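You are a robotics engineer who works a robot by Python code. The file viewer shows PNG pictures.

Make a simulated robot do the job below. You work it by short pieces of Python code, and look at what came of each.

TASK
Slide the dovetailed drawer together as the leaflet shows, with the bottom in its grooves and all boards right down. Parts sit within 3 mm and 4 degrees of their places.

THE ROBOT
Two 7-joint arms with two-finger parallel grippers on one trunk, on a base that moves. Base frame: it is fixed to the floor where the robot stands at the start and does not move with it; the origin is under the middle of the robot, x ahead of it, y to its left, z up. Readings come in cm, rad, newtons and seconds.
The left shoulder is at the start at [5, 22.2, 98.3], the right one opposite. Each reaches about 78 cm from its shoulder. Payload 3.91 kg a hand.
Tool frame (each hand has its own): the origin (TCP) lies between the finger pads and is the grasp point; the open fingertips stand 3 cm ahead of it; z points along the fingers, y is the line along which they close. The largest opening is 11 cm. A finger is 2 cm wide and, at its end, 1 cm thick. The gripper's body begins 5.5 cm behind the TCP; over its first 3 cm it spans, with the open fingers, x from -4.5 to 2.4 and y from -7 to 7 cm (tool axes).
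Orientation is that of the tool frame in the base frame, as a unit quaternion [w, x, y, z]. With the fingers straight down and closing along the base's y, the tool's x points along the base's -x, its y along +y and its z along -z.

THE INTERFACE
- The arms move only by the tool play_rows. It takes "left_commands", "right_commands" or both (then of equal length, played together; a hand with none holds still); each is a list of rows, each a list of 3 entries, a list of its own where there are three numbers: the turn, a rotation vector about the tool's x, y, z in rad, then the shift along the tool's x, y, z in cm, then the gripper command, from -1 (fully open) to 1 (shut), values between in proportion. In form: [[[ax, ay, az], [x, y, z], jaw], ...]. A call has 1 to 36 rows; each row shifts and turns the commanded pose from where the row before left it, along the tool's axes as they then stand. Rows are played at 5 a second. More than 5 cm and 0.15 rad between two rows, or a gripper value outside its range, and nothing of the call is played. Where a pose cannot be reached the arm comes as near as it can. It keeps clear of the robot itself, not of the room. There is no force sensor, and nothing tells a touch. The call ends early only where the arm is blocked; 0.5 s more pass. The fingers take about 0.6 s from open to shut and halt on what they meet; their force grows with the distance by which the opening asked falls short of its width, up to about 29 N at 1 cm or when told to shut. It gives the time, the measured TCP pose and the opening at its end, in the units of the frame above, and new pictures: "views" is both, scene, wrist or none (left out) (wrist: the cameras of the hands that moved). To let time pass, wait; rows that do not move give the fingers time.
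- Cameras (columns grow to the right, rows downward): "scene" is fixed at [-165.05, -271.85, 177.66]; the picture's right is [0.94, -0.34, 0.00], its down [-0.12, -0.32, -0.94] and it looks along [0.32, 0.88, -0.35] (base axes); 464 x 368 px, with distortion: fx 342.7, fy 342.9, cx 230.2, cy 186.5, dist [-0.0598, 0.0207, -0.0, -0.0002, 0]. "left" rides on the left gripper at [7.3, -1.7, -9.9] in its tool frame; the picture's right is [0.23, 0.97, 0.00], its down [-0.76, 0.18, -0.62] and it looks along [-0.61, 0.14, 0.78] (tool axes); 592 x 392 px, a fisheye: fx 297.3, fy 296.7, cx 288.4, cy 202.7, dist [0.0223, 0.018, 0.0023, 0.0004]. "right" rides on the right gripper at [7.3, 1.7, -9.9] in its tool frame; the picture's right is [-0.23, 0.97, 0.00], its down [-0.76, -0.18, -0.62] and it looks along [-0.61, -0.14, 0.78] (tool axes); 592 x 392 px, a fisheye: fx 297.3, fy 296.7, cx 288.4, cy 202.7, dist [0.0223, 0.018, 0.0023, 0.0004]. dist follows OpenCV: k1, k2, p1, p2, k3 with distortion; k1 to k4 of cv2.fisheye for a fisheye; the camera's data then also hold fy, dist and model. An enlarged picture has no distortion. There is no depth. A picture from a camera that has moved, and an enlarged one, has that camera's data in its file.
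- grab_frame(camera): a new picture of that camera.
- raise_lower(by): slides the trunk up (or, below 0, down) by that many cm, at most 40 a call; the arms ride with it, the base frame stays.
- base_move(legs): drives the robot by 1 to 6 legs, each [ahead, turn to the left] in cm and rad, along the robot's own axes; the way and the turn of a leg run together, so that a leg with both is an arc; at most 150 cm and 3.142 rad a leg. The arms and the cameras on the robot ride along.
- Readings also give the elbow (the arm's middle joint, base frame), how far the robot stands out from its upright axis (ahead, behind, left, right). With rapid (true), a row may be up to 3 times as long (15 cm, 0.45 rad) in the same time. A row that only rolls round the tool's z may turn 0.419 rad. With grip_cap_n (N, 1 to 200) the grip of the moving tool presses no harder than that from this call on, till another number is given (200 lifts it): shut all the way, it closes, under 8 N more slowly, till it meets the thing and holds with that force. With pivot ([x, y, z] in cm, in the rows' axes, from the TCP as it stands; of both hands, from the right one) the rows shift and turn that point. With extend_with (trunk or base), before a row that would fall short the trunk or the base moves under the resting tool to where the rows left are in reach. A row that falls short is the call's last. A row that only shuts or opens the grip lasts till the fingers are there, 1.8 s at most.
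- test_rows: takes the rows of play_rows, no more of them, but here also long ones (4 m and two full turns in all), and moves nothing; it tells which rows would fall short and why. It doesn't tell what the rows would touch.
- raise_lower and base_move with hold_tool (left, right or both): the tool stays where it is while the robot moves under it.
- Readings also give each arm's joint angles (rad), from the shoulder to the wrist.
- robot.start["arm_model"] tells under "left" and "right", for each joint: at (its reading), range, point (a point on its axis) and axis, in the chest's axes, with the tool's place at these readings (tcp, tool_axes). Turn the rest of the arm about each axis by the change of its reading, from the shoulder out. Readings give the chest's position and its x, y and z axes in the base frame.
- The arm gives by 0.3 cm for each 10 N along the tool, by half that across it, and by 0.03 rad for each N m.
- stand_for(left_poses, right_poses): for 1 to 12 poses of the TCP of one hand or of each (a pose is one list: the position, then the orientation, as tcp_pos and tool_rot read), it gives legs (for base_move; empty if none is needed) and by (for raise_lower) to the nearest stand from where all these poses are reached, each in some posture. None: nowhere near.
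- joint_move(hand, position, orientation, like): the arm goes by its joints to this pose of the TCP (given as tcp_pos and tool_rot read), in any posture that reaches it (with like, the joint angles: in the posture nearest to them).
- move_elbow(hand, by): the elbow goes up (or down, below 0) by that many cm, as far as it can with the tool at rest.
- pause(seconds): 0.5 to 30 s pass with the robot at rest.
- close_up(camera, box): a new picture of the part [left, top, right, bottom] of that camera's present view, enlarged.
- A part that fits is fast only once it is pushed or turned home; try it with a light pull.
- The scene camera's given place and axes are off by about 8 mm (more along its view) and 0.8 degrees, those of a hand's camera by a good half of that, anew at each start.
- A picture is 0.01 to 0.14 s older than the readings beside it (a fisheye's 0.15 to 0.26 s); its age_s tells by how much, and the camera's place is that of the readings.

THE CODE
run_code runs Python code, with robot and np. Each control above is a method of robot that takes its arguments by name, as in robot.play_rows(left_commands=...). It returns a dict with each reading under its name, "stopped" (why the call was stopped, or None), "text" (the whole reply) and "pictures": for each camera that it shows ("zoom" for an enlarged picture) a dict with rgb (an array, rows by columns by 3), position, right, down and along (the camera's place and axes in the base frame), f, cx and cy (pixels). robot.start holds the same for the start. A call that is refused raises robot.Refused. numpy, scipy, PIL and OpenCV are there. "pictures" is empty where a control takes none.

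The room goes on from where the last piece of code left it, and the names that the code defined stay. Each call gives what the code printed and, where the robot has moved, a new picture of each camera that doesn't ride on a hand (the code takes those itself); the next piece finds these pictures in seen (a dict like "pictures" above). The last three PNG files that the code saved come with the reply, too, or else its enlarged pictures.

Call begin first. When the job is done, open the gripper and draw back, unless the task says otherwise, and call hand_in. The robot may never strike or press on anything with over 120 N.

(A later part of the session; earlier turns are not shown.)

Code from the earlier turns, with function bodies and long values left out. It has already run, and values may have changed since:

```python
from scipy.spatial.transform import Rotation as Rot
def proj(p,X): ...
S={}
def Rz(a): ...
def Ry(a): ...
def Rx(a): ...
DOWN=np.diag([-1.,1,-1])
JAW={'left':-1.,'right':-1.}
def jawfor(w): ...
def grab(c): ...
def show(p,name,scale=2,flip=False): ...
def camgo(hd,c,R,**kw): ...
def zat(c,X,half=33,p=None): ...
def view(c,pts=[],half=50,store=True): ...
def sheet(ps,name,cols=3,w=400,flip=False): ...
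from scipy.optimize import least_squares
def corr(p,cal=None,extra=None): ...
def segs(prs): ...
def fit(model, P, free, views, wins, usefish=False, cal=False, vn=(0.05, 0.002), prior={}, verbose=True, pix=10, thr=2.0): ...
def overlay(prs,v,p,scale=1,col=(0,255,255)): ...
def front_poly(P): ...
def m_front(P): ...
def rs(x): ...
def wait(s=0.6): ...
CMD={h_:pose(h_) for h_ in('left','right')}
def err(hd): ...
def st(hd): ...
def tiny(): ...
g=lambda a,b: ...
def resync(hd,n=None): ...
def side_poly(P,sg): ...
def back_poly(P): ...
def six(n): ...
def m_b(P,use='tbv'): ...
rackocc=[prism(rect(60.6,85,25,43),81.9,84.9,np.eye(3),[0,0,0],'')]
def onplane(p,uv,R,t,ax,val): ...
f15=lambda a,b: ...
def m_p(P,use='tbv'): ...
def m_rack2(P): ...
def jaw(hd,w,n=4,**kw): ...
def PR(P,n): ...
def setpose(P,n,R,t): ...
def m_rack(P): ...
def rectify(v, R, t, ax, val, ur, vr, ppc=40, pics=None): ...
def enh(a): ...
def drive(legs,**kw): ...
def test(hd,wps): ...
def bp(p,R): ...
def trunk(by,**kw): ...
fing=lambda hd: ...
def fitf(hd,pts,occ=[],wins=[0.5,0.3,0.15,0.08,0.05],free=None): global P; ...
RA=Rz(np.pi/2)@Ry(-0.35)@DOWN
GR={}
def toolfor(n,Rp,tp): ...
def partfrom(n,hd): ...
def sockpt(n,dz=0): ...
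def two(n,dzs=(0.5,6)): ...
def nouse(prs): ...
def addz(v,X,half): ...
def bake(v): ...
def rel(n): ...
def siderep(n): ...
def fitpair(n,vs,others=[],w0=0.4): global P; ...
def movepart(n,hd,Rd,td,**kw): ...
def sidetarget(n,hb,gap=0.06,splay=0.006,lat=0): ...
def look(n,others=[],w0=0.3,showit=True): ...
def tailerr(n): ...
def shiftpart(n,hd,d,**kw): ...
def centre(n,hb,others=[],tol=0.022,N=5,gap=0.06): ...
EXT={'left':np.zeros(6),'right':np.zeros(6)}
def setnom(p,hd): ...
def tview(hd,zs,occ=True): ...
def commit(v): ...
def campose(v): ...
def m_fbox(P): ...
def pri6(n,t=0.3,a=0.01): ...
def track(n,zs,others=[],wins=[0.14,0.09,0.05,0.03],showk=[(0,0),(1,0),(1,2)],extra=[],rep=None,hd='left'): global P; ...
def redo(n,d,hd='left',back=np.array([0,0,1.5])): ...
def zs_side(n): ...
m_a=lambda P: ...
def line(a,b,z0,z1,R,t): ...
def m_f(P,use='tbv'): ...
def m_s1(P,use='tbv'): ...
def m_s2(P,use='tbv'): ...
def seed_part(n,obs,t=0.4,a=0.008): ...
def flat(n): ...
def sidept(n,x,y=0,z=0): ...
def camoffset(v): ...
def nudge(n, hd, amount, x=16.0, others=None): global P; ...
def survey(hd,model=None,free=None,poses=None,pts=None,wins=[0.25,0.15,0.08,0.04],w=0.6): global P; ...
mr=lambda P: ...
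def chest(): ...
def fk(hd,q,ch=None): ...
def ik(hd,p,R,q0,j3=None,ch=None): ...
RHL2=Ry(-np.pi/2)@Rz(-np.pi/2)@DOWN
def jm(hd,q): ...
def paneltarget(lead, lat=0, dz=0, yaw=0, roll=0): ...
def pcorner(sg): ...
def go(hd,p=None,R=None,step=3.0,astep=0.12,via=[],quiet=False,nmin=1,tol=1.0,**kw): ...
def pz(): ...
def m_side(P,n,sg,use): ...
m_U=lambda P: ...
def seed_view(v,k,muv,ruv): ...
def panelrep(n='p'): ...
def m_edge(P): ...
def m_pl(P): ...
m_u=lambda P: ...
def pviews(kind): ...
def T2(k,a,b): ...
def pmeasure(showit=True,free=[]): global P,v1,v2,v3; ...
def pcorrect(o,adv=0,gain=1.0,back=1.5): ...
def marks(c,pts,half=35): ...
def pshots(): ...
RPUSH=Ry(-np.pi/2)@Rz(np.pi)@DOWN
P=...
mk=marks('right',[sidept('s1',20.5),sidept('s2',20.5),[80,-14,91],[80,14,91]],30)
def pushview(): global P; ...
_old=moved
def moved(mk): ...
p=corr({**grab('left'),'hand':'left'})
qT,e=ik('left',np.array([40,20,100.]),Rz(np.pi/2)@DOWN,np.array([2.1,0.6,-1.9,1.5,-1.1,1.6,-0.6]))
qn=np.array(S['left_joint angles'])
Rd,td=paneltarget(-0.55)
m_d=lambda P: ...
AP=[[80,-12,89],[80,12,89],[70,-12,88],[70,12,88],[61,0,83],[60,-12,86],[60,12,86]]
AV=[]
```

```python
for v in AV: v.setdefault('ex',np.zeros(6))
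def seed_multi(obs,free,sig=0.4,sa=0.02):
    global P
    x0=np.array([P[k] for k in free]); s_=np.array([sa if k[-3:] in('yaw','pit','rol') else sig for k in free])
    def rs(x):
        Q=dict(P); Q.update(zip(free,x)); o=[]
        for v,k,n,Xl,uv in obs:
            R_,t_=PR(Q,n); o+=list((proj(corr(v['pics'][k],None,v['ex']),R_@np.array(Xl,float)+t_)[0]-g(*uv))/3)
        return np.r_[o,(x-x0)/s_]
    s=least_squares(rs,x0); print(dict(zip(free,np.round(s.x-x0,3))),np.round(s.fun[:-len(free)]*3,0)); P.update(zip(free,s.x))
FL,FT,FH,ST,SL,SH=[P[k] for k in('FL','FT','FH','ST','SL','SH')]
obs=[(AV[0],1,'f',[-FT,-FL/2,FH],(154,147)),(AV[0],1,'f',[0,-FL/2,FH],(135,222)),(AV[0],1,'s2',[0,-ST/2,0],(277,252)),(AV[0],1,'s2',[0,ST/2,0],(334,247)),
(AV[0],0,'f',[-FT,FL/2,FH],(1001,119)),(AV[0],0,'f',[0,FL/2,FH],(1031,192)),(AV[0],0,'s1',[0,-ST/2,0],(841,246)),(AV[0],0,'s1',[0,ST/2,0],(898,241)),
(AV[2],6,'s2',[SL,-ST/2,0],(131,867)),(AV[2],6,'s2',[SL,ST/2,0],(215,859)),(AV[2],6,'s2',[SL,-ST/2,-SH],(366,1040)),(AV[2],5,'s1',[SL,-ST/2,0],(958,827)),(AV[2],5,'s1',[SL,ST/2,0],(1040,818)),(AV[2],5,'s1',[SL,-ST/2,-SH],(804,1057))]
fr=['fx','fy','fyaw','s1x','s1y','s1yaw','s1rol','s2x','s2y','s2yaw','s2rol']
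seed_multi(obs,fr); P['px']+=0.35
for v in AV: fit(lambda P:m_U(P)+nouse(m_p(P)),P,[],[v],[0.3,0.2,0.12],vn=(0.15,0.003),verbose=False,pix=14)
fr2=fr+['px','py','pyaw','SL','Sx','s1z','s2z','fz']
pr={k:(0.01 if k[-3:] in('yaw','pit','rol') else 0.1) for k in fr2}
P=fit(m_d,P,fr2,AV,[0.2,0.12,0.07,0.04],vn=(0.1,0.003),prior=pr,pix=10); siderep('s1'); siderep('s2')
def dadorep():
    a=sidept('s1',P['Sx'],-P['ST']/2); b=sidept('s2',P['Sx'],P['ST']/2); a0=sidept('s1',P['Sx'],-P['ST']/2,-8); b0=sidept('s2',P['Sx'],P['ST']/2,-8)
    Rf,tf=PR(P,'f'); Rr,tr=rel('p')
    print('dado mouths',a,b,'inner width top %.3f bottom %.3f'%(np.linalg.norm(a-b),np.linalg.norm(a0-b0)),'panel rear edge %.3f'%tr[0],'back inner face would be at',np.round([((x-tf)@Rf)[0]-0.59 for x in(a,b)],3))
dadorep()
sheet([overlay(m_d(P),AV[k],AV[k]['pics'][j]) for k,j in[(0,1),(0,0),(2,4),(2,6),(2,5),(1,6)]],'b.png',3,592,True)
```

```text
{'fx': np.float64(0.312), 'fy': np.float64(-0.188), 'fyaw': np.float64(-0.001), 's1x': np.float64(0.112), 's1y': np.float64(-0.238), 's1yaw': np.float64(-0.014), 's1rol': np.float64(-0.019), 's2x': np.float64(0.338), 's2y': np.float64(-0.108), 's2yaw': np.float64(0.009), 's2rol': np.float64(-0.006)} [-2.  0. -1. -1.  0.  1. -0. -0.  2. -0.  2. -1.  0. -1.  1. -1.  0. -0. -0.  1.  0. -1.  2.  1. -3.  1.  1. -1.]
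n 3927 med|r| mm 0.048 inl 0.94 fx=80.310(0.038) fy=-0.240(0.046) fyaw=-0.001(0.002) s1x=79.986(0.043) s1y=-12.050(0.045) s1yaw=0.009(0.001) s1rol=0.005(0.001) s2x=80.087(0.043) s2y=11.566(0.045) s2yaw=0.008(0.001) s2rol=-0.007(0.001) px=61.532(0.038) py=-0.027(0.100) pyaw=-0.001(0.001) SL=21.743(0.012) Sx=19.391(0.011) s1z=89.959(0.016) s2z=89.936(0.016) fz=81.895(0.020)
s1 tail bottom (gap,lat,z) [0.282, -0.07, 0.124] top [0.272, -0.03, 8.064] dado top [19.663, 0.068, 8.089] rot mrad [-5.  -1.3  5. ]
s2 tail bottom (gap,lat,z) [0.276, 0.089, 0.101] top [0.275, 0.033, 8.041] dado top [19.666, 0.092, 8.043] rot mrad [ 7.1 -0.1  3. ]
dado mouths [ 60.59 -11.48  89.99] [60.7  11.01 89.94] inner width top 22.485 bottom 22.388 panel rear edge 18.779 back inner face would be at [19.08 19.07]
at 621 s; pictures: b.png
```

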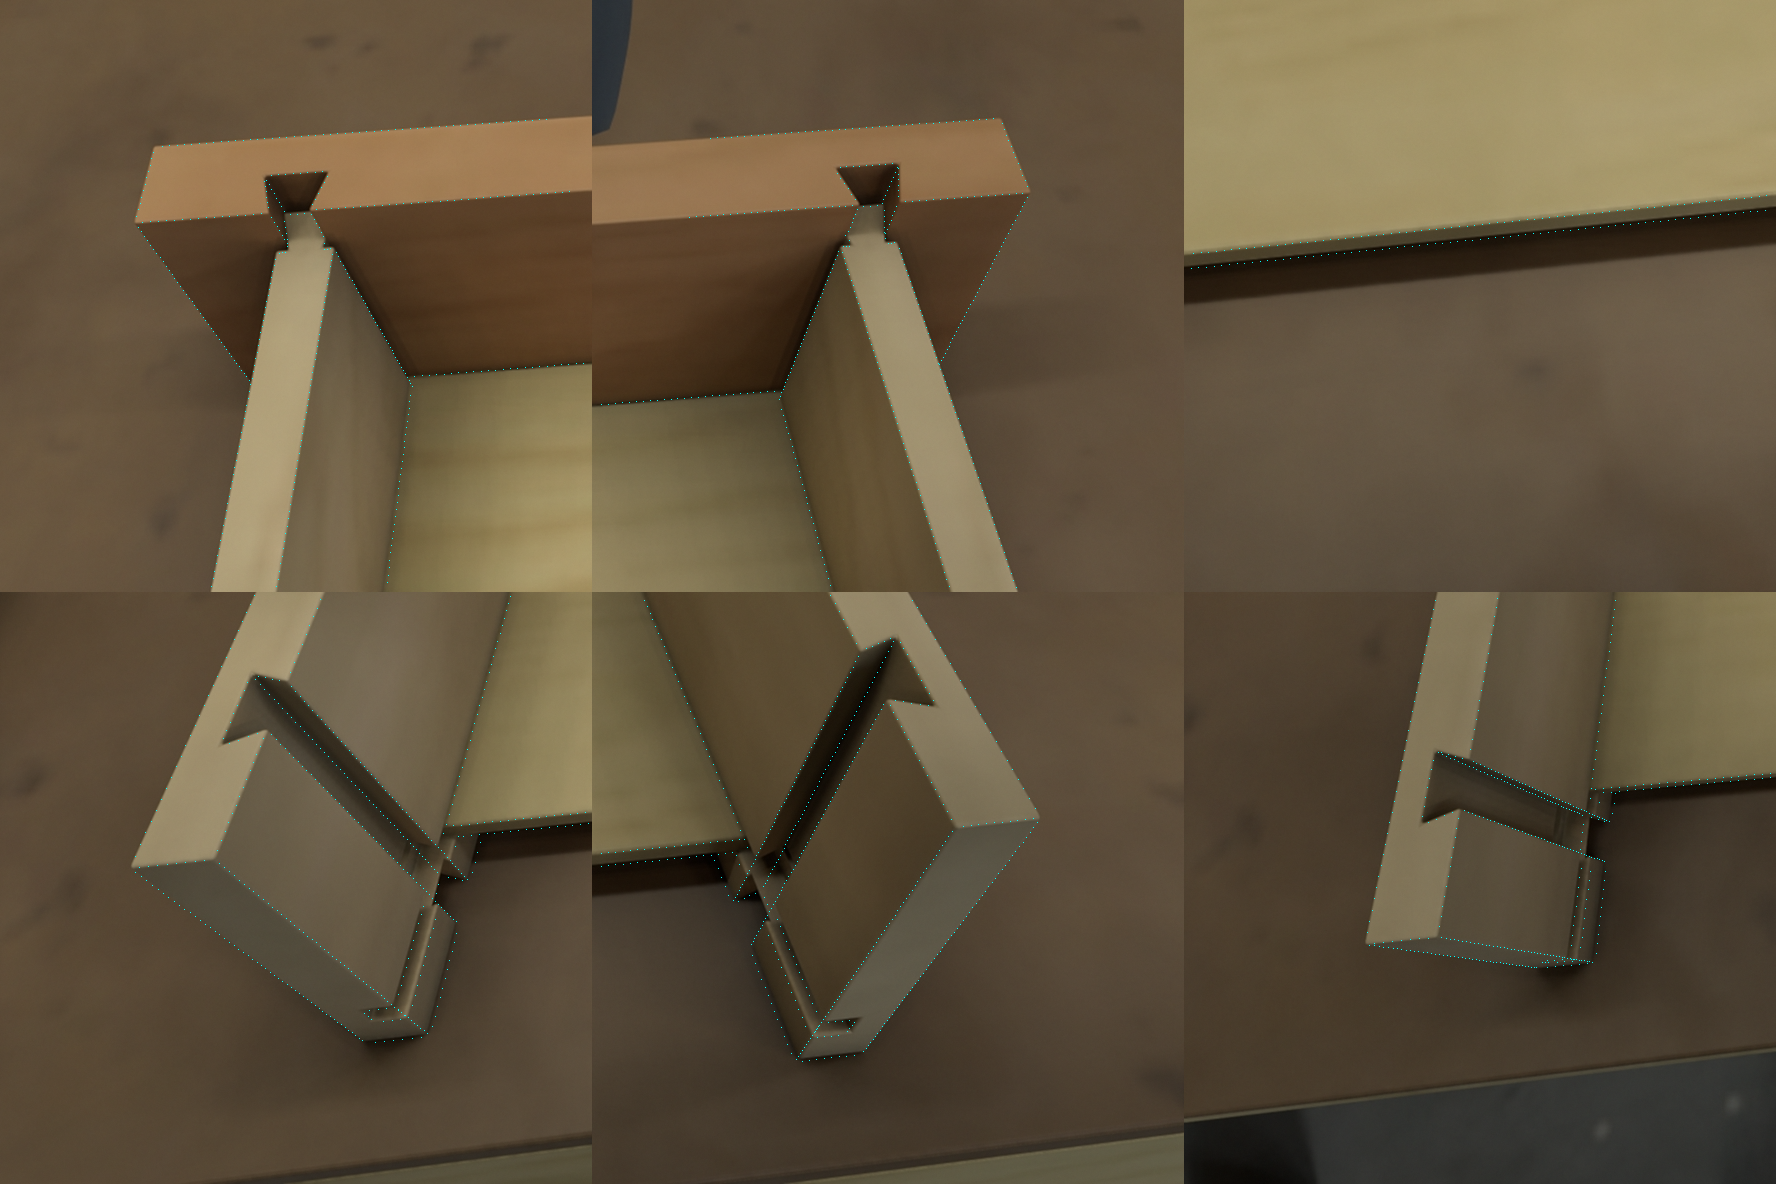

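```python
go('right',[58,-24,104],Rz(-0.2)@DOWN)
Rb,tb=PR(P,'b'); Rb=Rz(0.011); gp=tb+Rb@[-P['BL']/2+4.6,0,-1.6]; RG=Rz(0.011)@DOWN
JAW['left']=jawfor(3.2)
go('left',gp+[0,-3,16],RG); go('left',gp+[0,0,12],RG,step=1.5); go('left',gp+[0,0,9],RG,step=1.5); resync('left'); go('left',gp+[0,0,6],RG,step=1); wait()
EXT['left']=np.zeros(6); v=tview('left',[(tb+[-11,0,-2],45),(tb+[-3,0,0],45),(tb+[4,0,0],45)],False)
mr=lambda P:m_b(P,'tv')+rackocc
Q=fit(mr,P,[],[v],[0.4,0.2,0.1,0.05],vn=(0.3,0.002)); dd,dr=camoffset(v); print(dd,dr*1000)
overlay(mr(P),v,v['fish'],1.5).rotate(180).save('a.png')
```

```text
right p [ 58.02 -23.95 104.02] err [0.02 0.05 0.02] [ 2. -4.  1.] w 0.6 q [ 2.14  1.19 -1.7   2.33 -1.14  1.71 -1.79] elb [ 45. -49. 118.] 
left p [ 66.44  33.8  105.  ] err [ 0.11  0.02 -0.09] [-2. -2. -1.] w 3.19 q [ 2.09  1.26 -1.74  1.92 -1.31  1.81 -2.45] elb [ 44.  50. 117.] 
left p [ 66.33  36.77 101.11] err [-0.01 -0.01  0.02] [-2. -2.  1.] w 3.19 q [ 2.01  1.34 -1.77  1.92 -1.4   1.75 -2.55] elb [ 42.  51. 115.] 
left p [66.38 36.85 98.1 ] err [0.05 0.06 0.01] [ 0. -2.  1.] w 3.19 q [ 2.03  1.36 -1.89  1.94 -1.44  1.66 -2.55] elb [ 41.  51. 114.] 
resync [ 0.05  0.02 -0.02 -1.04 -2.17  0.48]
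left p [66.34 36.82 95.11] err [0.01 0.03 0.02] [-2. -2.  1.] w 3.19 q [ 1.96  1.37 -1.92  1.96 -1.48  1.58 -2.55] elb [ 41.  51. 114.] 
n 384 med|r| mm 0.063 inl 0.92 
[ 0.17 -0.13 -0.09] [ 0.95 -1.12  1.23]
at 629 s; pictures: scene, a.png
```

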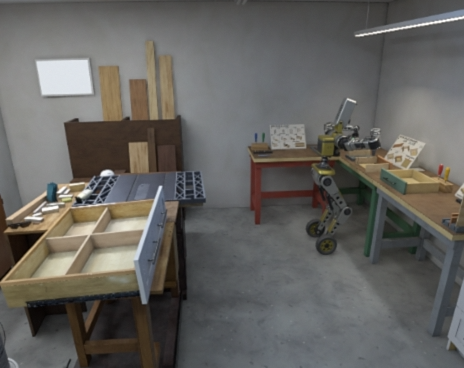

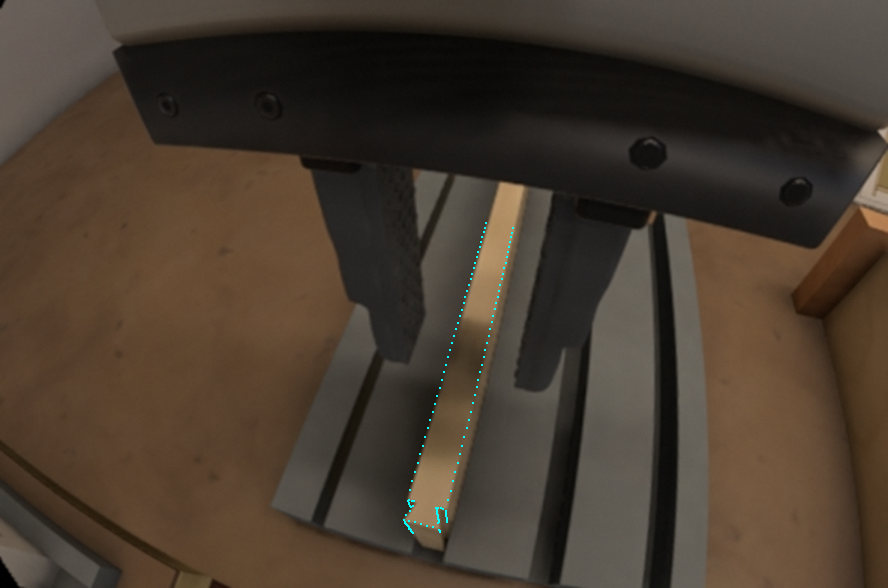

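```python
g2=gp-dd*[1,0.8,1]
go('left',g2+[0,0,5],RG,step=1); go('left',g2,RG,step=1)
jaw('left',0,5)
go('left',g2+[0,0,4],RG,step=0.6); go('left',g2+[0,0,14],RG,step=1.5)
GR['b']=(RG.T@Rb,RG.T@(tb-gp))
go('left',[74,14,104],RG,step=2)
go('right',[62,-30,104],Rz(-0.2)@DOWN)
drive([[-13,0]])
test('left',[([62,10,104],Rz(1.57)@DOWN),([62,8,104],Rz(3.14)@DOWN),([61,7,104],Rz(4.71)@DOWN),([60.6,6.4,88.3],Rz(4.71)@DOWN)])
show(grab('left'),'a.png',1.2,True)
```

```text
left p [66.26 36.93 94.18] err [ 0.1   0.04 -0.  ] [ 0. -2.  1.] w 3.19 q [ 1.95  1.38 -1.92  1.97 -1.5   1.56 -2.55] elb [ 41.  51. 113.] 
left p [66.21 36.88 89.25] err [ 0.05 -0.01  0.07] [-2. -2.  1.] w 3.19 q [ 1.83  1.37 -1.97  1.97 -1.58  1.42 -2.54] elb [ 41.  51. 112.] 
left p [66.2  36.89 89.25] err [0.03 0.01 0.07] [-2. -2.  1.] w 1.16 q [ 1.83  1.37 -1.97  1.97 -1.58  1.42 -2.54] elb [ 41.  51. 112.] 
left p [66.3  36.82 93.11] err [ 0.14 -0.07 -0.07] [-2. -0.  1.] w 1.16 q [ 1.89  1.38 -1.9   1.97 -1.52  1.54 -2.55] elb [ 41.  51. 113.] 
left p [ 66.39  36.85 103.23] err [ 0.22 -0.03  0.05] [-2. -0.  1.] w 1.16 q [ 2.12  1.32 -1.83  1.89 -1.35  1.79 -2.55] elb [ 42.  51. 115.] 
left p [ 74.07  13.72 103.84] err [ 0.07 -0.28 -0.16] [-2.  2.  3.] w 1.16 q [ 1.98  0.6  -1.75  1.64 -1.23  1.6  -2.11] elb [ 57.  38. 121.] 
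right p [ 62.23 -30.16 103.93] err [ 0.23 -0.16 -0.07] [0. 0. 3.] w 0.6 q [ 2.09  1.29 -1.71  2.14 -1.26  1.79 -2.07] elb [ 43. -50. 116.] 
drive None [ 15.45  -0.1  111.56] [14.69, -4.25, -0.277] [0.9624, -0.2716, -0.0001]
every row is in reach
at 642 s; pictures: scene, a.png
```

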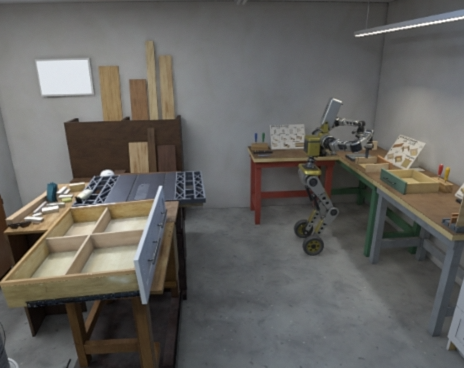

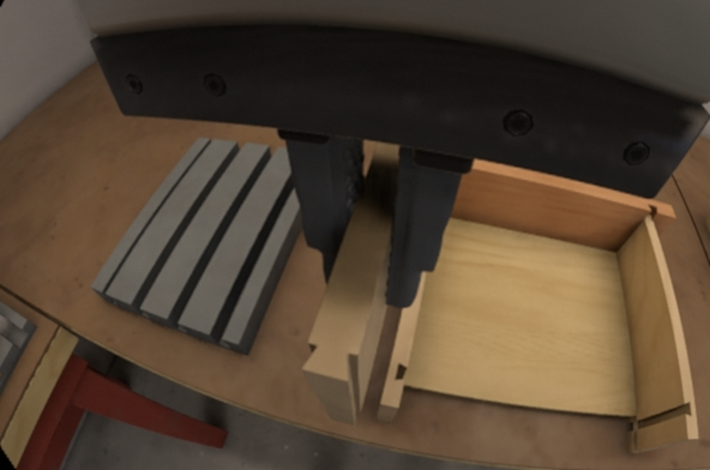

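```python
def dado(n,z=0): return sidept(n,P['Sx'],P['ST']/2*(-1 if n=='s1' else 1),z)
def backtarget(hb,roll=0):
    a,b=dado('s2'),dado('s1'); d=b-a; R=Rz(np.arctan2(d[1],d[0]))@Ry(roll); return R,(a+b)/2+R@[0,0,P['BH']]+[0,0,hb]
go('left',[62,8,104],Rz(4.71)@DOWN,via=[([62,11,104],Rz(1.57)@DOWN),([62,9,104],Rz(3.14)@DOWN)],astep=0.1)
go('left',*toolfor('b',*backtarget(4)),step=1); resync('left'); go('left',*toolfor('b',*backtarget(1.2)),step=0.3); partfrom('b','left')
JAW['right']=-1
go('right',[56,-27,104],Rz(np.pi/2)@DOWN,via=[([54,-29,105],Rz(-1.57)@DOWN),([55,-28,105],Rz(-3.14)@DOWN)]); resync('right')
camgo('right',[59,-30,105],RA,step=2); wait()
def btail(sg,z=None): # sg=-1 left tail, +1 right tail
    R_,t_=PR(P,'b'); return t_+R_@[sg*(P['BL']/2+P['Bd']/2),0,-P['BH'] if z is None else z]
def zs_back():
    return ([(dado('s2'),33),(btail(-1,0),45),(sidept('s2',12),45),(sidept('s2',21,0,-3),33),(sidept('s2',1),45)],
            [(dado('s1',0.3),33),(btail(1,-3),45),(sidept('s1',21,0,-5),45),(sidept('s1',10,0,-3),50),(sidept('s1',0,0,-3),45),(dado('s2',-3),40)])
EXT['left']=np.zeros(6); EXT['right']=np.zeros(6)
zl,zr=zs_back(); vl=tview('left',zl); vr=tview('right',zr)
m_all=lambda P:m_U(P)+m_p(P)+m_b(P)
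sheet([overlay(m_all(P),v,v['fish'],1.5) for v in(vl,vr)],'a.png',2,888,True)
sheet([overlay(m_all(P),v,p) for v,p in [(vl,vl['pics'][0]),(vr,vr['pics'][0]),(vr,vr['pics'][1])]],'b.png',3,592,True)
```

```text
left p [ 62.04   7.92 104.07] err [ 0.04 -0.08  0.07] [ 3.  0. -1.] w 1.16 q [ 2.31  0.26 -2.25  1.51 -0.8   1.28  2.44] elb [ 43.  28. 130.] 
left p [ 60.64   6.38 100.23] err [-0.04  0.   -0.07] [3. 0. 0.] w 1.16 q [ 2.27  0.23 -2.27  1.59 -0.83  1.17  2.52] elb [ 44.  27. 129.] 
resync [ 0.   -0.04 -0.    2.8   0.38 -0.37]
left p [60.71  6.47 97.67] err [0.04 0.1  0.17] [ 0.  0. -2.] w 1.16 q [ 2.23  0.22 -2.3   1.61 -0.87  1.11  2.53] elb [ 44.  27. 128.] 
right p [ 56.21 -27.05 104.07] err [ 0.21 -0.05  0.07] [-1. -2. -9.] w 11.0 q [ 2.23  1.   -2.01  1.88 -1.21  1.6   2.38] elb [ 35. -46. 122.] 
resync [ 0.21 -0.05  0.07 -1.21 -1.59 -8.79]
right p [ 60.82 -19.81  98.3 ] err [ 0.12 -0.06  0.1 ] [3. 3. 0.] w 11.0 q [ 1.98  0.92 -1.97  1.74 -1.07  1.23  2.27] elb [ 39. -45. 119.]
at 668 s; pictures: scene, a.png, b.png
```

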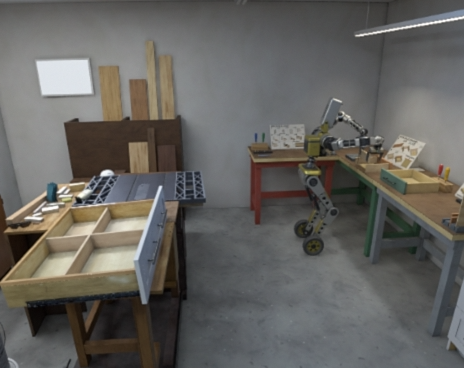

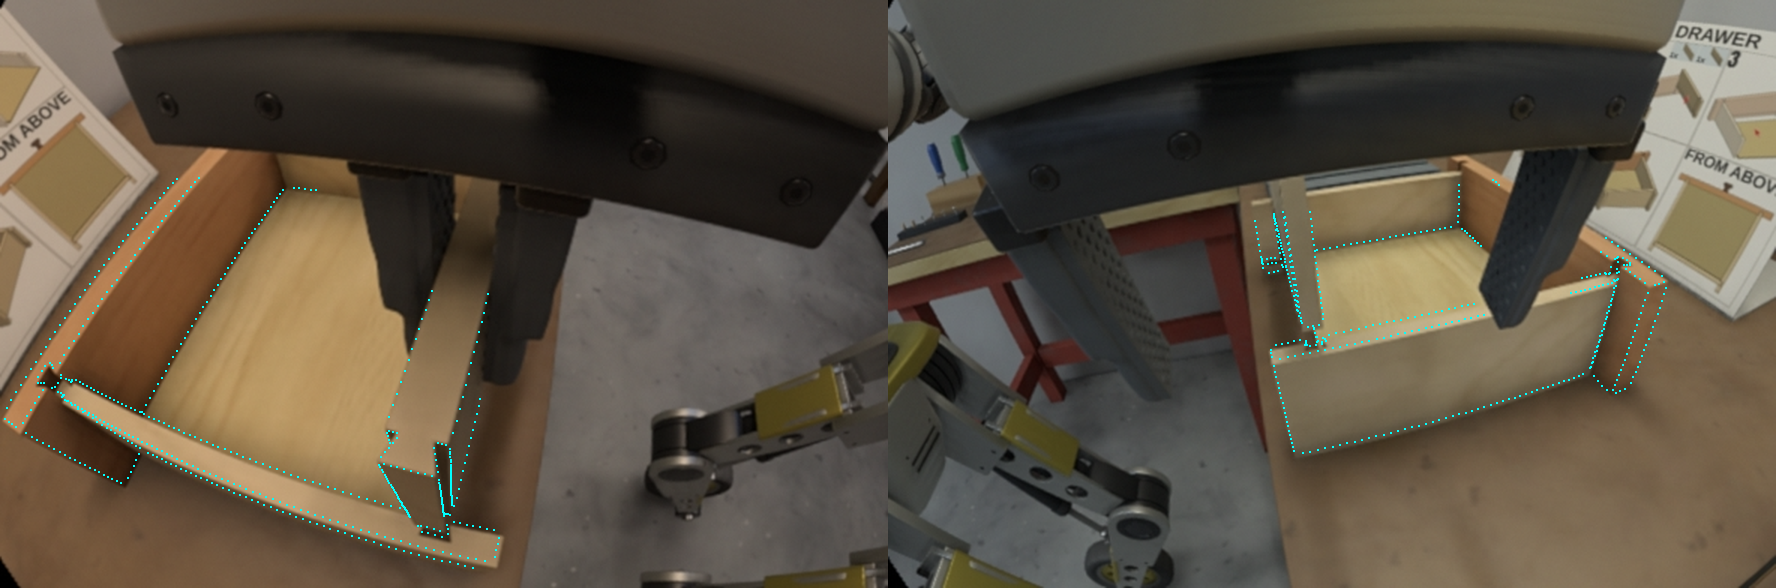

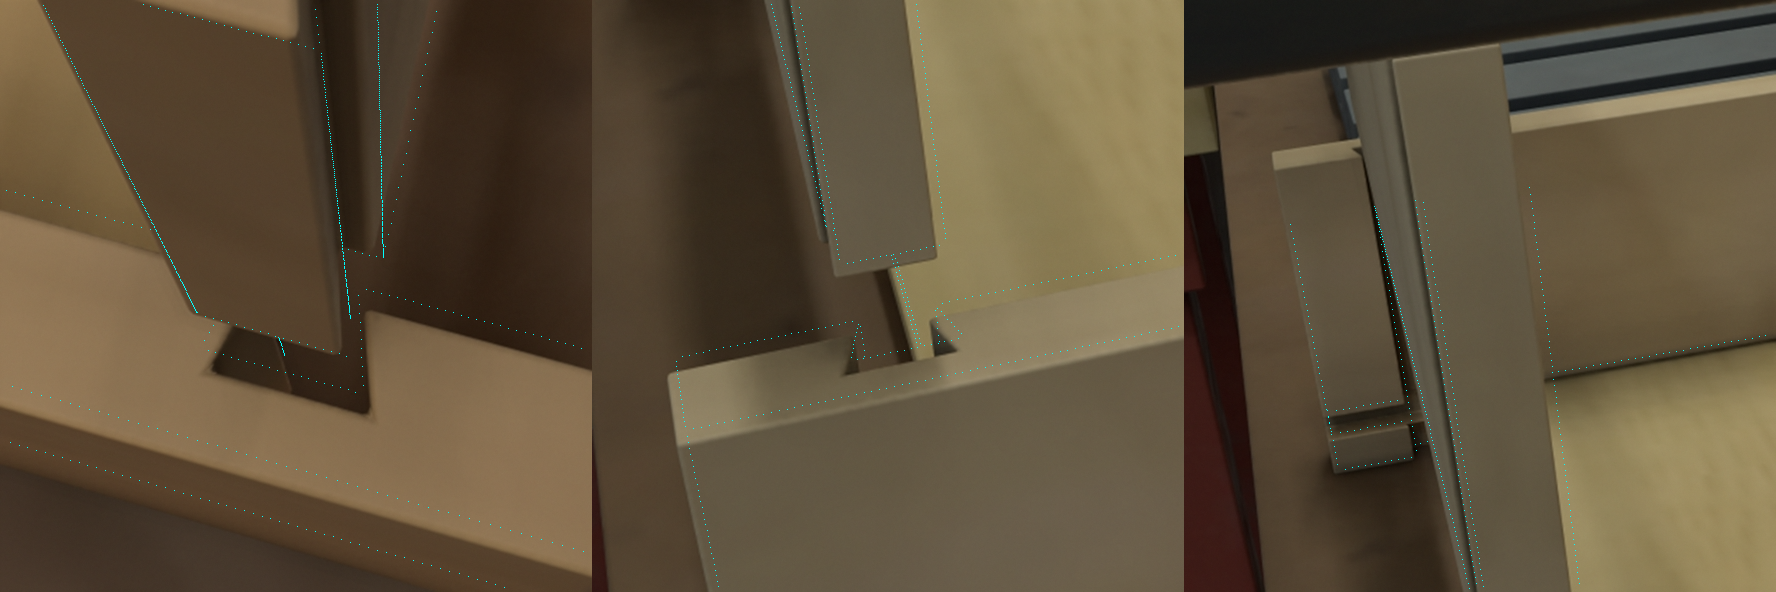

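```python
seed_view(vl,0,(363,392),(369,414)); seed_view(vr,0,(677,357),(668,375))
RI=Rz(-np.pi)@Ry(-0.3)@DOWN
go('right',CMD['right'][0]+[0,-3,4],quiet=True); camgo('right',[76,-16,107],RI,via=[([66,-22,103],Rz(-3.8)@Ry(-0.2)@DOWN)]); wait()
e_=EXT['right'].copy(); vi=tview('right',[(dado('s1',0.3),33),(btail(1,-3),45),(sidept('s1',19,0,-6),45),(dado('s2',0.3),33),(btail(-1,-3),40),(sidept('s1',12,0,-1),45),([61,0,88],60)])
ref=lambda P:m_U(P)+m_p(P)
for v in(vl,vr,vi):
    fit(lambda P:ref(P)+nouse(m_b(P)),P,[],[v],[0.3,0.2,0.12,0.06] if v is vi else [0.15,0.1,0.06],vn=(0.2,0.003)); bake(v)
BL,Bd,Bw,BH=[P[k] for k in('BL','Bd','Bw','BH')]
seed_part('b',[(vl,0,[-BL/2-Bd,-Bw/2,0],(297,40)),(vl,0,[-BL/2-Bd,-Bw/2,-BH],(341,354)),(vl,0,[-BL/2-Bd,Bw/2,-BH],(192,313)),(vr,0,[BL/2+Bd,-Bw/2,-BH],(835,276)),(vr,0,[BL/2+Bd,Bw/2,-BH],(937,257))])
sheet([overlay(m_all(P),vi,p) for p in vi['pics'][:6]],'b.png',3,592,True)
```

```text
right p [ 66.1  -14.41  99.68] err [-0.   -0.11 -0.02] [-1. -0. -1.] w 11.0 q [ 1.82  0.36 -1.82  1.08 -1.1   1.78  0.7 ] elb [ 48. -31. 118.] 
n 595 med|r| mm 0.045 inl 0.94 
n 804 med|r| mm 0.045 inl 0.89 
n 928 med|r| mm 0.073 inl 0.93 
seed [0.104, -0.083, 0.069, -0.004, 0.002, -0.005] [-0.1 -0.1 -3.9 -1.9  3.9  2.   2.1 -1.3 -2.5  0.8]
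at 673 s; pictures: scene, b.png
```

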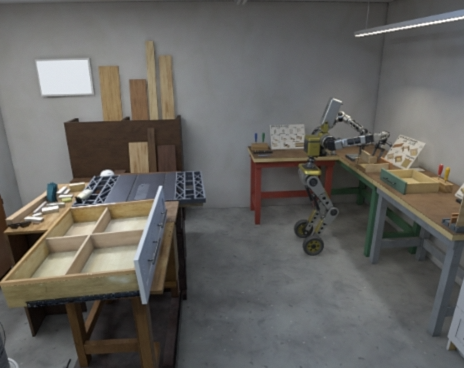

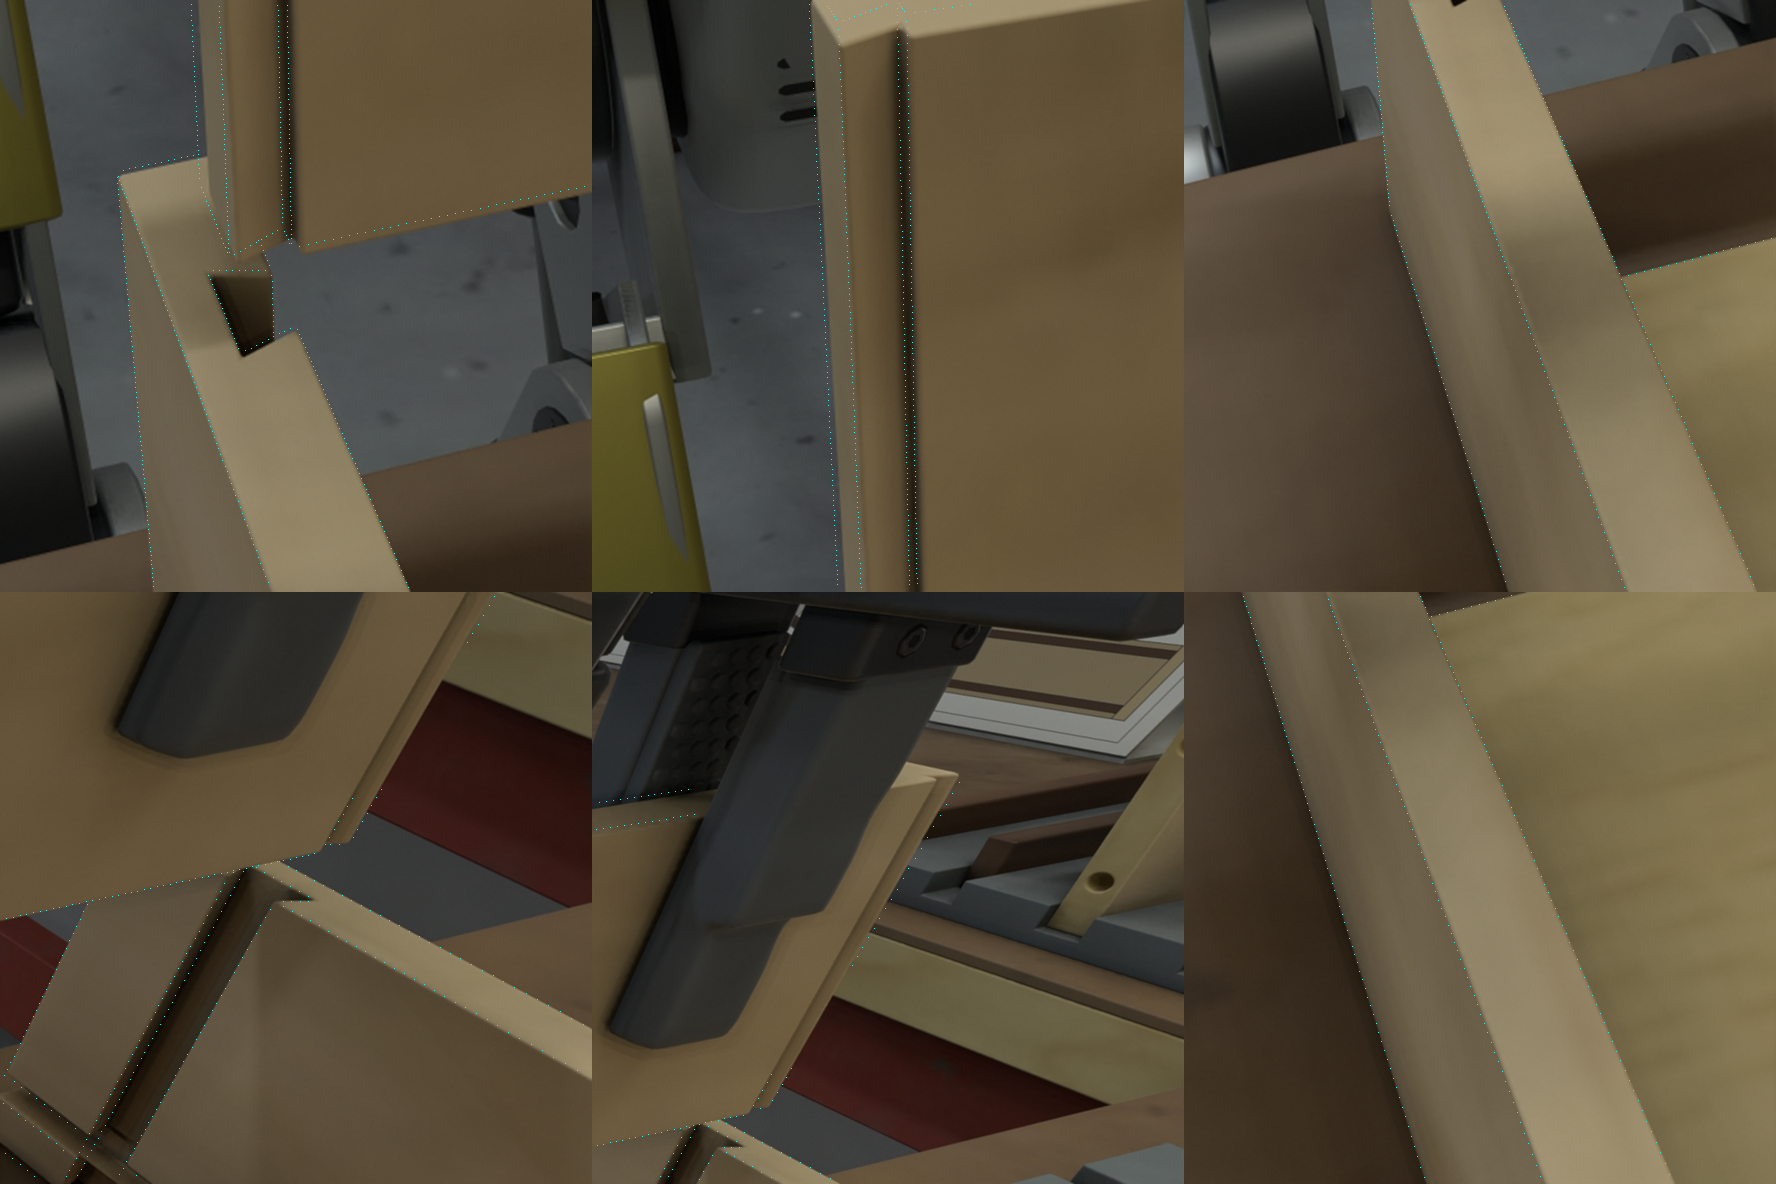

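```python
def backrep(n='b'):
    out=[]
    for sg,s in((-1,'s2'),(1,'s1')):
        R_,t_=PR(P,s); Rb_,tb_=PR(P,'b'); c=(tb_+Rb_@[sg*P['BL']/2,0,-P['BH']]-t_)@R_
        out.append([c[0]-P['Sx'], -sg*c[1]-P['ST']/2, c[2]])
    Rd,_=backtarget(0); print('tails (rearward of dado centre, shoulder gap, above side top): L',np.round(out[0],3).tolist(),'R',np.round(out[1],3).tolist(),'rot mrad W',np.round(Rot.from_matrix(PR(P,'b')[0]@Rd.T).as_rotvec()*1000,1)); return np.array(out)
P['BH']-=0.15; P['bz']-=0.2
pr=pri6('b',0.2,0.008); pr.update(BH=.2,BL=.1,BT=.03,Bd=.03,Bw=.03,Bn=.06)
P=fit(lambda P:nouse(ref(P))+m_b(P),P,six('b')+['BH','BL'],[vl,vr,vi],[0.2,0.15,0.1],vn=(0.01,0.0003),prior=pr)
sf=['s1x','s1y','s1z','s1yaw','s1rol','s2x','s2y','s2z','s2yaw','s2rol']; pr.update({k:(0.003 if k[-3:] in('yaw','pit','rol') else 0.05) for k in sf}); pr.update(Dn=.03,Dw=.03,Dd=.03,ST=.02)
P=fit(m_all,P,six('b')+['BH','BL','BT','Bd','Bw','Bn','Dn','Dw','Dd','ST']+sf,[vl,vr,vi],[0.1,0.06,0.04,0.03],vn=(0.1,0.002),prior=pr,pix=7); backrep(); dadorep()
sheet([overlay(m_all(P),v,v['pics'][k]) for v,k in[(vl,0),(vl,1),(vr,0),(vi,0),(vi,1),(vi,3)]],'b.png',3,592,True)
```

```text
n 2094 med|r| mm 0.111 inl 0.80 bx=60.731(0.009) by=-0.321(0.008) bz=98.993(0.015) byaw=0.001(0.001) bpit=-0.002(0.001) brol=0.006(0.001) BH=7.820(0.015) BL=22.351(0.014)
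n 6484 med|r| mm 0.038 inl 0.98 bx=60.735(0.008) by=-0.271(0.010) bz=99.032(0.010) byaw=-0.002(0.000) bpit=-0.001(0.000) brol=0.007(0.000) BH=7.881(0.007) BL=22.342(0.015) BT=1.112(0.003) Bd=0.603(0.003) Bw=1.086(0.002) Bn=0.606(0.004) Dn=0.803(0.003) Dw=1.218(0.007) Dd=0.628(0.003) ST=1.168(0.001) s1x=79.972(0.008) s1y=-11.950(0.011) s1z=89.916(0.011) s1yaw=0.011(0.000) s1rol=0.002(0.001) s2x=80.115(0.007) s2y=11.600(0.003) s2z=89.959(0.009) s2yaw=0.007(0.001) s2rol=-0.003(0.001)
tails (rearward of dado centre, shoulder gap, above side top): L [-0.128, 0.147, 1.223] R [-0.021, -0.001, 1.176] rot mrad W [ 3.1  1.2 -4.7]
dado mouths [ 60.58 -11.41  89.94] [60.72 11.07 89.96] inner width top 22.481 bottom 22.438 panel rear edge 18.779 back inner face would be at [19.09 19.05]
at 673 s; pictures: b.png
```

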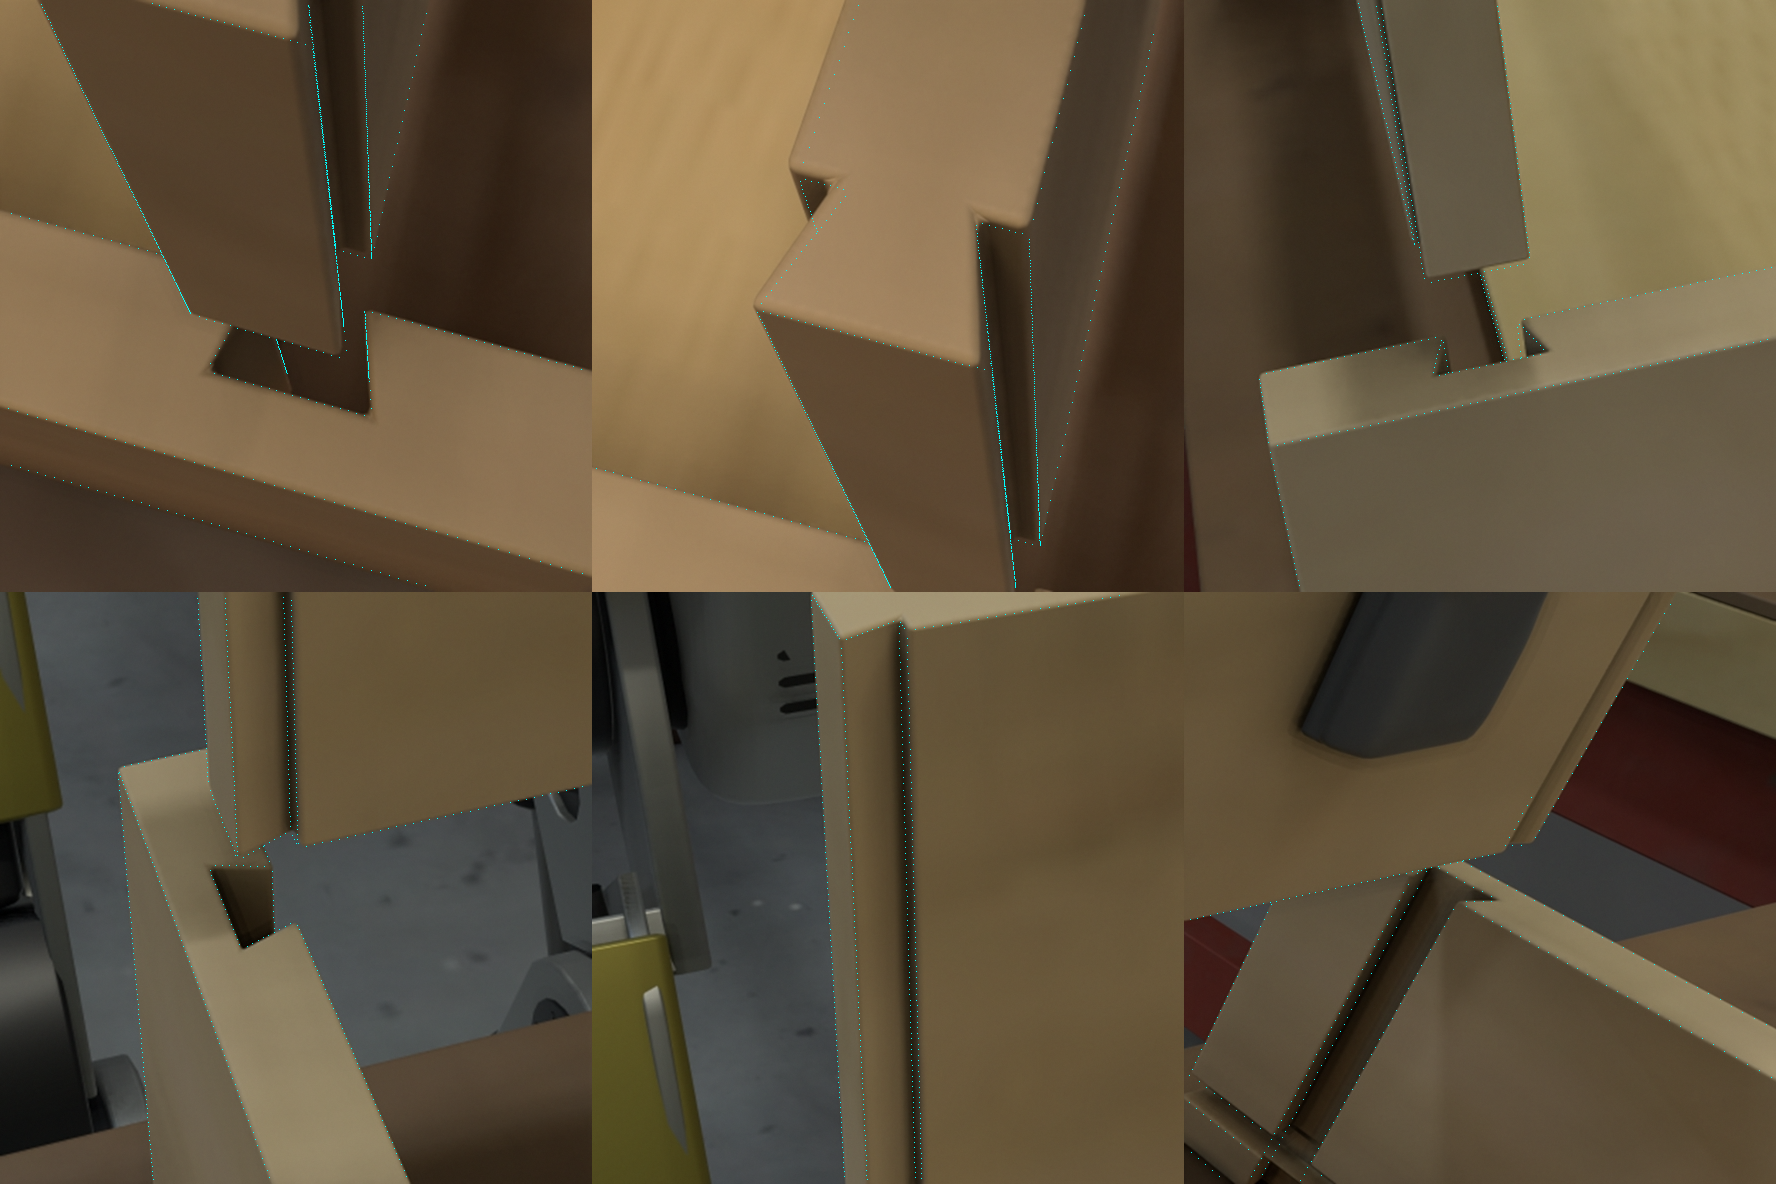

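```python
commit(vl); EXT['right']=vr['ex0']+vr['ex']; P['BT']=1.16
camgo('right',[59,-30,105],RA,via=[([66,-22,103],Rz(-3.8)@Ry(-0.2)@DOWN)],step=2)
def bcorrect(o,h=0.2,gain=1.0,back=1.5,rollfix=0.0):
    R_,t_=PR(P,'b'); c=(btail(1)+btail(-1))/2
    yaw=-gain*(o[0,0]-o[1,0])/P['BL']      # left tail rearward (-a) -> turn clockwise
    dR=Rz(yaw)@Rx(-rollfix*(o[0,2]-o[1,2])/P['BL']); d=np.array([gain*(o[0,0]+o[1,0])/2,gain*(o[0,1]-o[1,1])/2,gain*(h-o[:,2].min())])
    Rd=dR@R_; td=c+d+dR@(t_-c)
    if back: movepart('b','left',Rd,td+[0,0,back],step=0.75,quiet=True)
    movepart('b','left',Rd,td,step=0.25,quiet=True); wait()
BO=[None]
def brep(n): BO[0]=backrep()
def btrack(wins=[0.14,0.09,0.05,0.03]):
    track('b',zs_back(),['s1','s2','p'],wins=wins,showk=[(0,0),(1,0),(1,2)],rep=brep); return BO[0]
bcorrect(backrep(),0.3,1.0,rollfix=1.0)
zl,zr=zs_back(); v=tview('right',zr); fit(lambda P:ref(P)+nouse(m_b(P)),P,[],[v],[0.3,0.2,0.1,0.05],vn=(0.15,0.002)); commit(v)
o=btrack([0.2,0.12,0.06,0.03])
```

```text
right p [ 60.78 -19.69  98.15] err [ 0.08  0.05 -0.05] [-4. -2. -5.] w 11.0 q [ 1.98  0.92 -1.97  1.74 -1.08  1.23  2.28] elb [ 39. -45. 119.] 
tails (rearward of dado centre, shoulder gap, above side top): L [-0.128, 0.147, 1.223] R [-0.021, -0.001, 1.176] rot mrad W [ 3.1  1.2 -4.7]
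n 743 med|r| mm 0.044 inl 0.95 
n 4293 med|r| mm 0.039 inl 0.99 bx=60.693(0.004) by=-0.203(0.003) bz=98.173(0.008) byaw=0.001(0.000) bpit=-0.001(0.000) brol=-0.001(0.000)
tails (rearward of dado centre, shoulder gap, above side top): L [0.024, 0.122, 0.298] R [-0.079, 0.019, 0.382] rot mrad W [-2.8  2.   4.6]
at 679 s; pictures: scene, b.png
```

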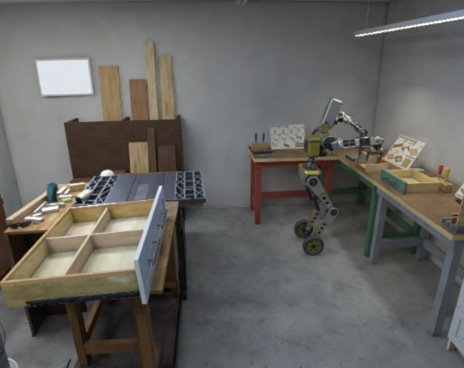

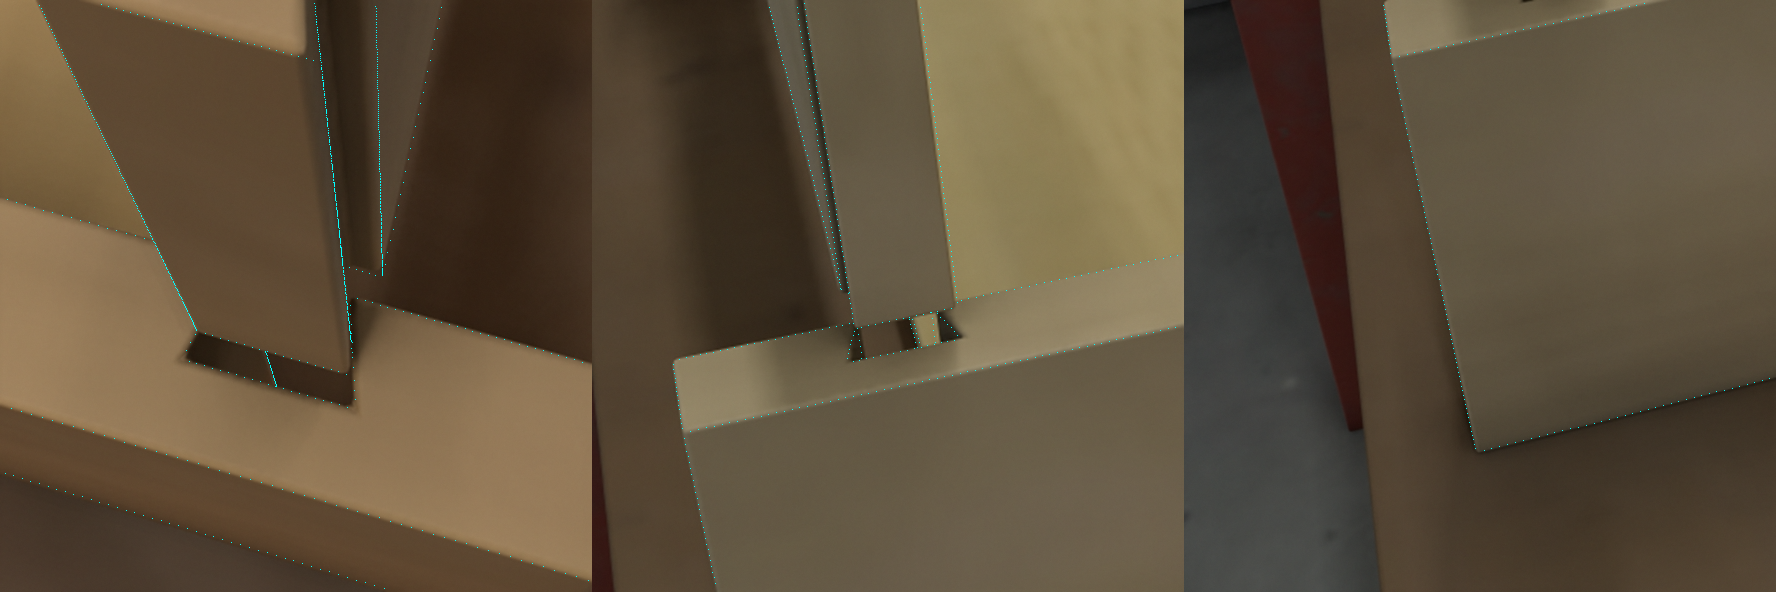

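```python
def bok(o): return abs(o[:,0]).max()<0.035 and abs(o[0,1]-o[1,1])/2<0.04 and o[:,2].min()<0.3
for i in range(8):
    if bok(o): break
    bcorrect(o,0.18,0.55,rollfix=0.4); o=btrack()
print(bok(o))
```

```text
n 4299 med|r| mm 0.039 inl 1.00 bx=60.611(0.004) by=-0.152(0.003) bz=98.100(0.009) byaw=0.000(0.000) bpit=-0.000(0.000) brol=0.000(0.000)
tails (rearward of dado centre, shoulder gap, above side top): L [0.005, 0.047, 0.26] R [0.101, 0.095, 0.273] rot mrad W [ 0.4  1.8 -4.3]
n 3651 med|r| mm 0.039 inl 0.99 bx=60.673(0.004) by=-0.144(0.003) bz=98.062(0.009) byaw=0.003(0.000) bpit=-0.002(0.001) brol=0.000(0.000)
tails (rearward of dado centre, shoulder gap, above side top): L [0.004, 0.024, 0.242] R [-0.037, 0.116, 0.216] rot mrad W [2.1 0.8 1.8]
n 4251 med|r| mm 0.039 inl 1.00 bx=60.631(0.004) by=-0.279(0.003) bz=98.056(0.009) byaw=0.001(0.000) bpit=0.001(0.000) brol=0.001(0.000)
tails (rearward of dado centre, shoulder gap, above side top): L [0.079, 0.153, 0.246] R [0.009, -0.012, 0.2] rot mrad W [3.1 3.  3.1]
n 4273 med|r| mm 0.041 inl 1.00 bx=60.780(0.004) by=-0.278(0.003) bz=98.083(0.008) byaw=0.000(0.000) bpit=0.000(0.000) brol=0.000(0.000)
tails (rearward of dado centre, shoulder gap, above side top): L [-0.072, 0.153, 0.27] R [-0.154, -0.013, 0.229] rot mrad W [2.8 2.1 3.7]
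n 4205 med|r| mm 0.040 inl 0.99 bx=60.632(0.004) by=-0.120(0.003) bz=98.085(0.009) byaw=-0.000(0.000) bpit=0.000(0.000) brol=0.000(0.000)
tails (rearward of dado centre, shoulder gap, above side top): L [0.0, -0.001, 0.268] R [0.077, 0.143, 0.235] rot mrad W [ 2.4  2.6 -3.5]
n 4431 med|r| mm 0.040 inl 0.99 bx=60.702(0.004) by=-0.168(0.003) bz=98.057(0.009) byaw=0.001(0.000) bpit=-0.000(0.000) brol=0.000(0.000)
tails (rearward of dado centre, shoulder gap, above side top): L [-0.065, 0.047, 0.238] R [-0.012, 0.094, 0.209] rot mrad W [ 2.3  1.7 -2.4]
n 4237 med|r| mm 0.041 inl 0.99 bx=60.623(0.004) by=-0.157(0.003) bz=98.123(0.009) byaw=-0.001(0.000) bpit=0.000(0.000) brol=0.000(0.000)
tails (rearward of dado centre, shoulder gap, above side top): L [0.009, 0.037, 0.304] R [0.074, 0.104, 0.276] rot mrad W [ 2.2  1.8 -3. ]
n 4398 med|r| mm 0.040 inl 0.99 bx=60.719(0.004) by=-0.235(0.003) bz=98.097(0.009) byaw=0.000(0.000) bpit=0.000(0.000) brol=0.000(0.000)
tails (rearward of dado centre, shoulder gap, above side top): L [-0.083, 0.114, 0.278] R [-0.026, 0.027, 0.249] rot mrad W [ 2.3  1.7 -2.6]
False
at 704 s; pictures: scene, b.png
```

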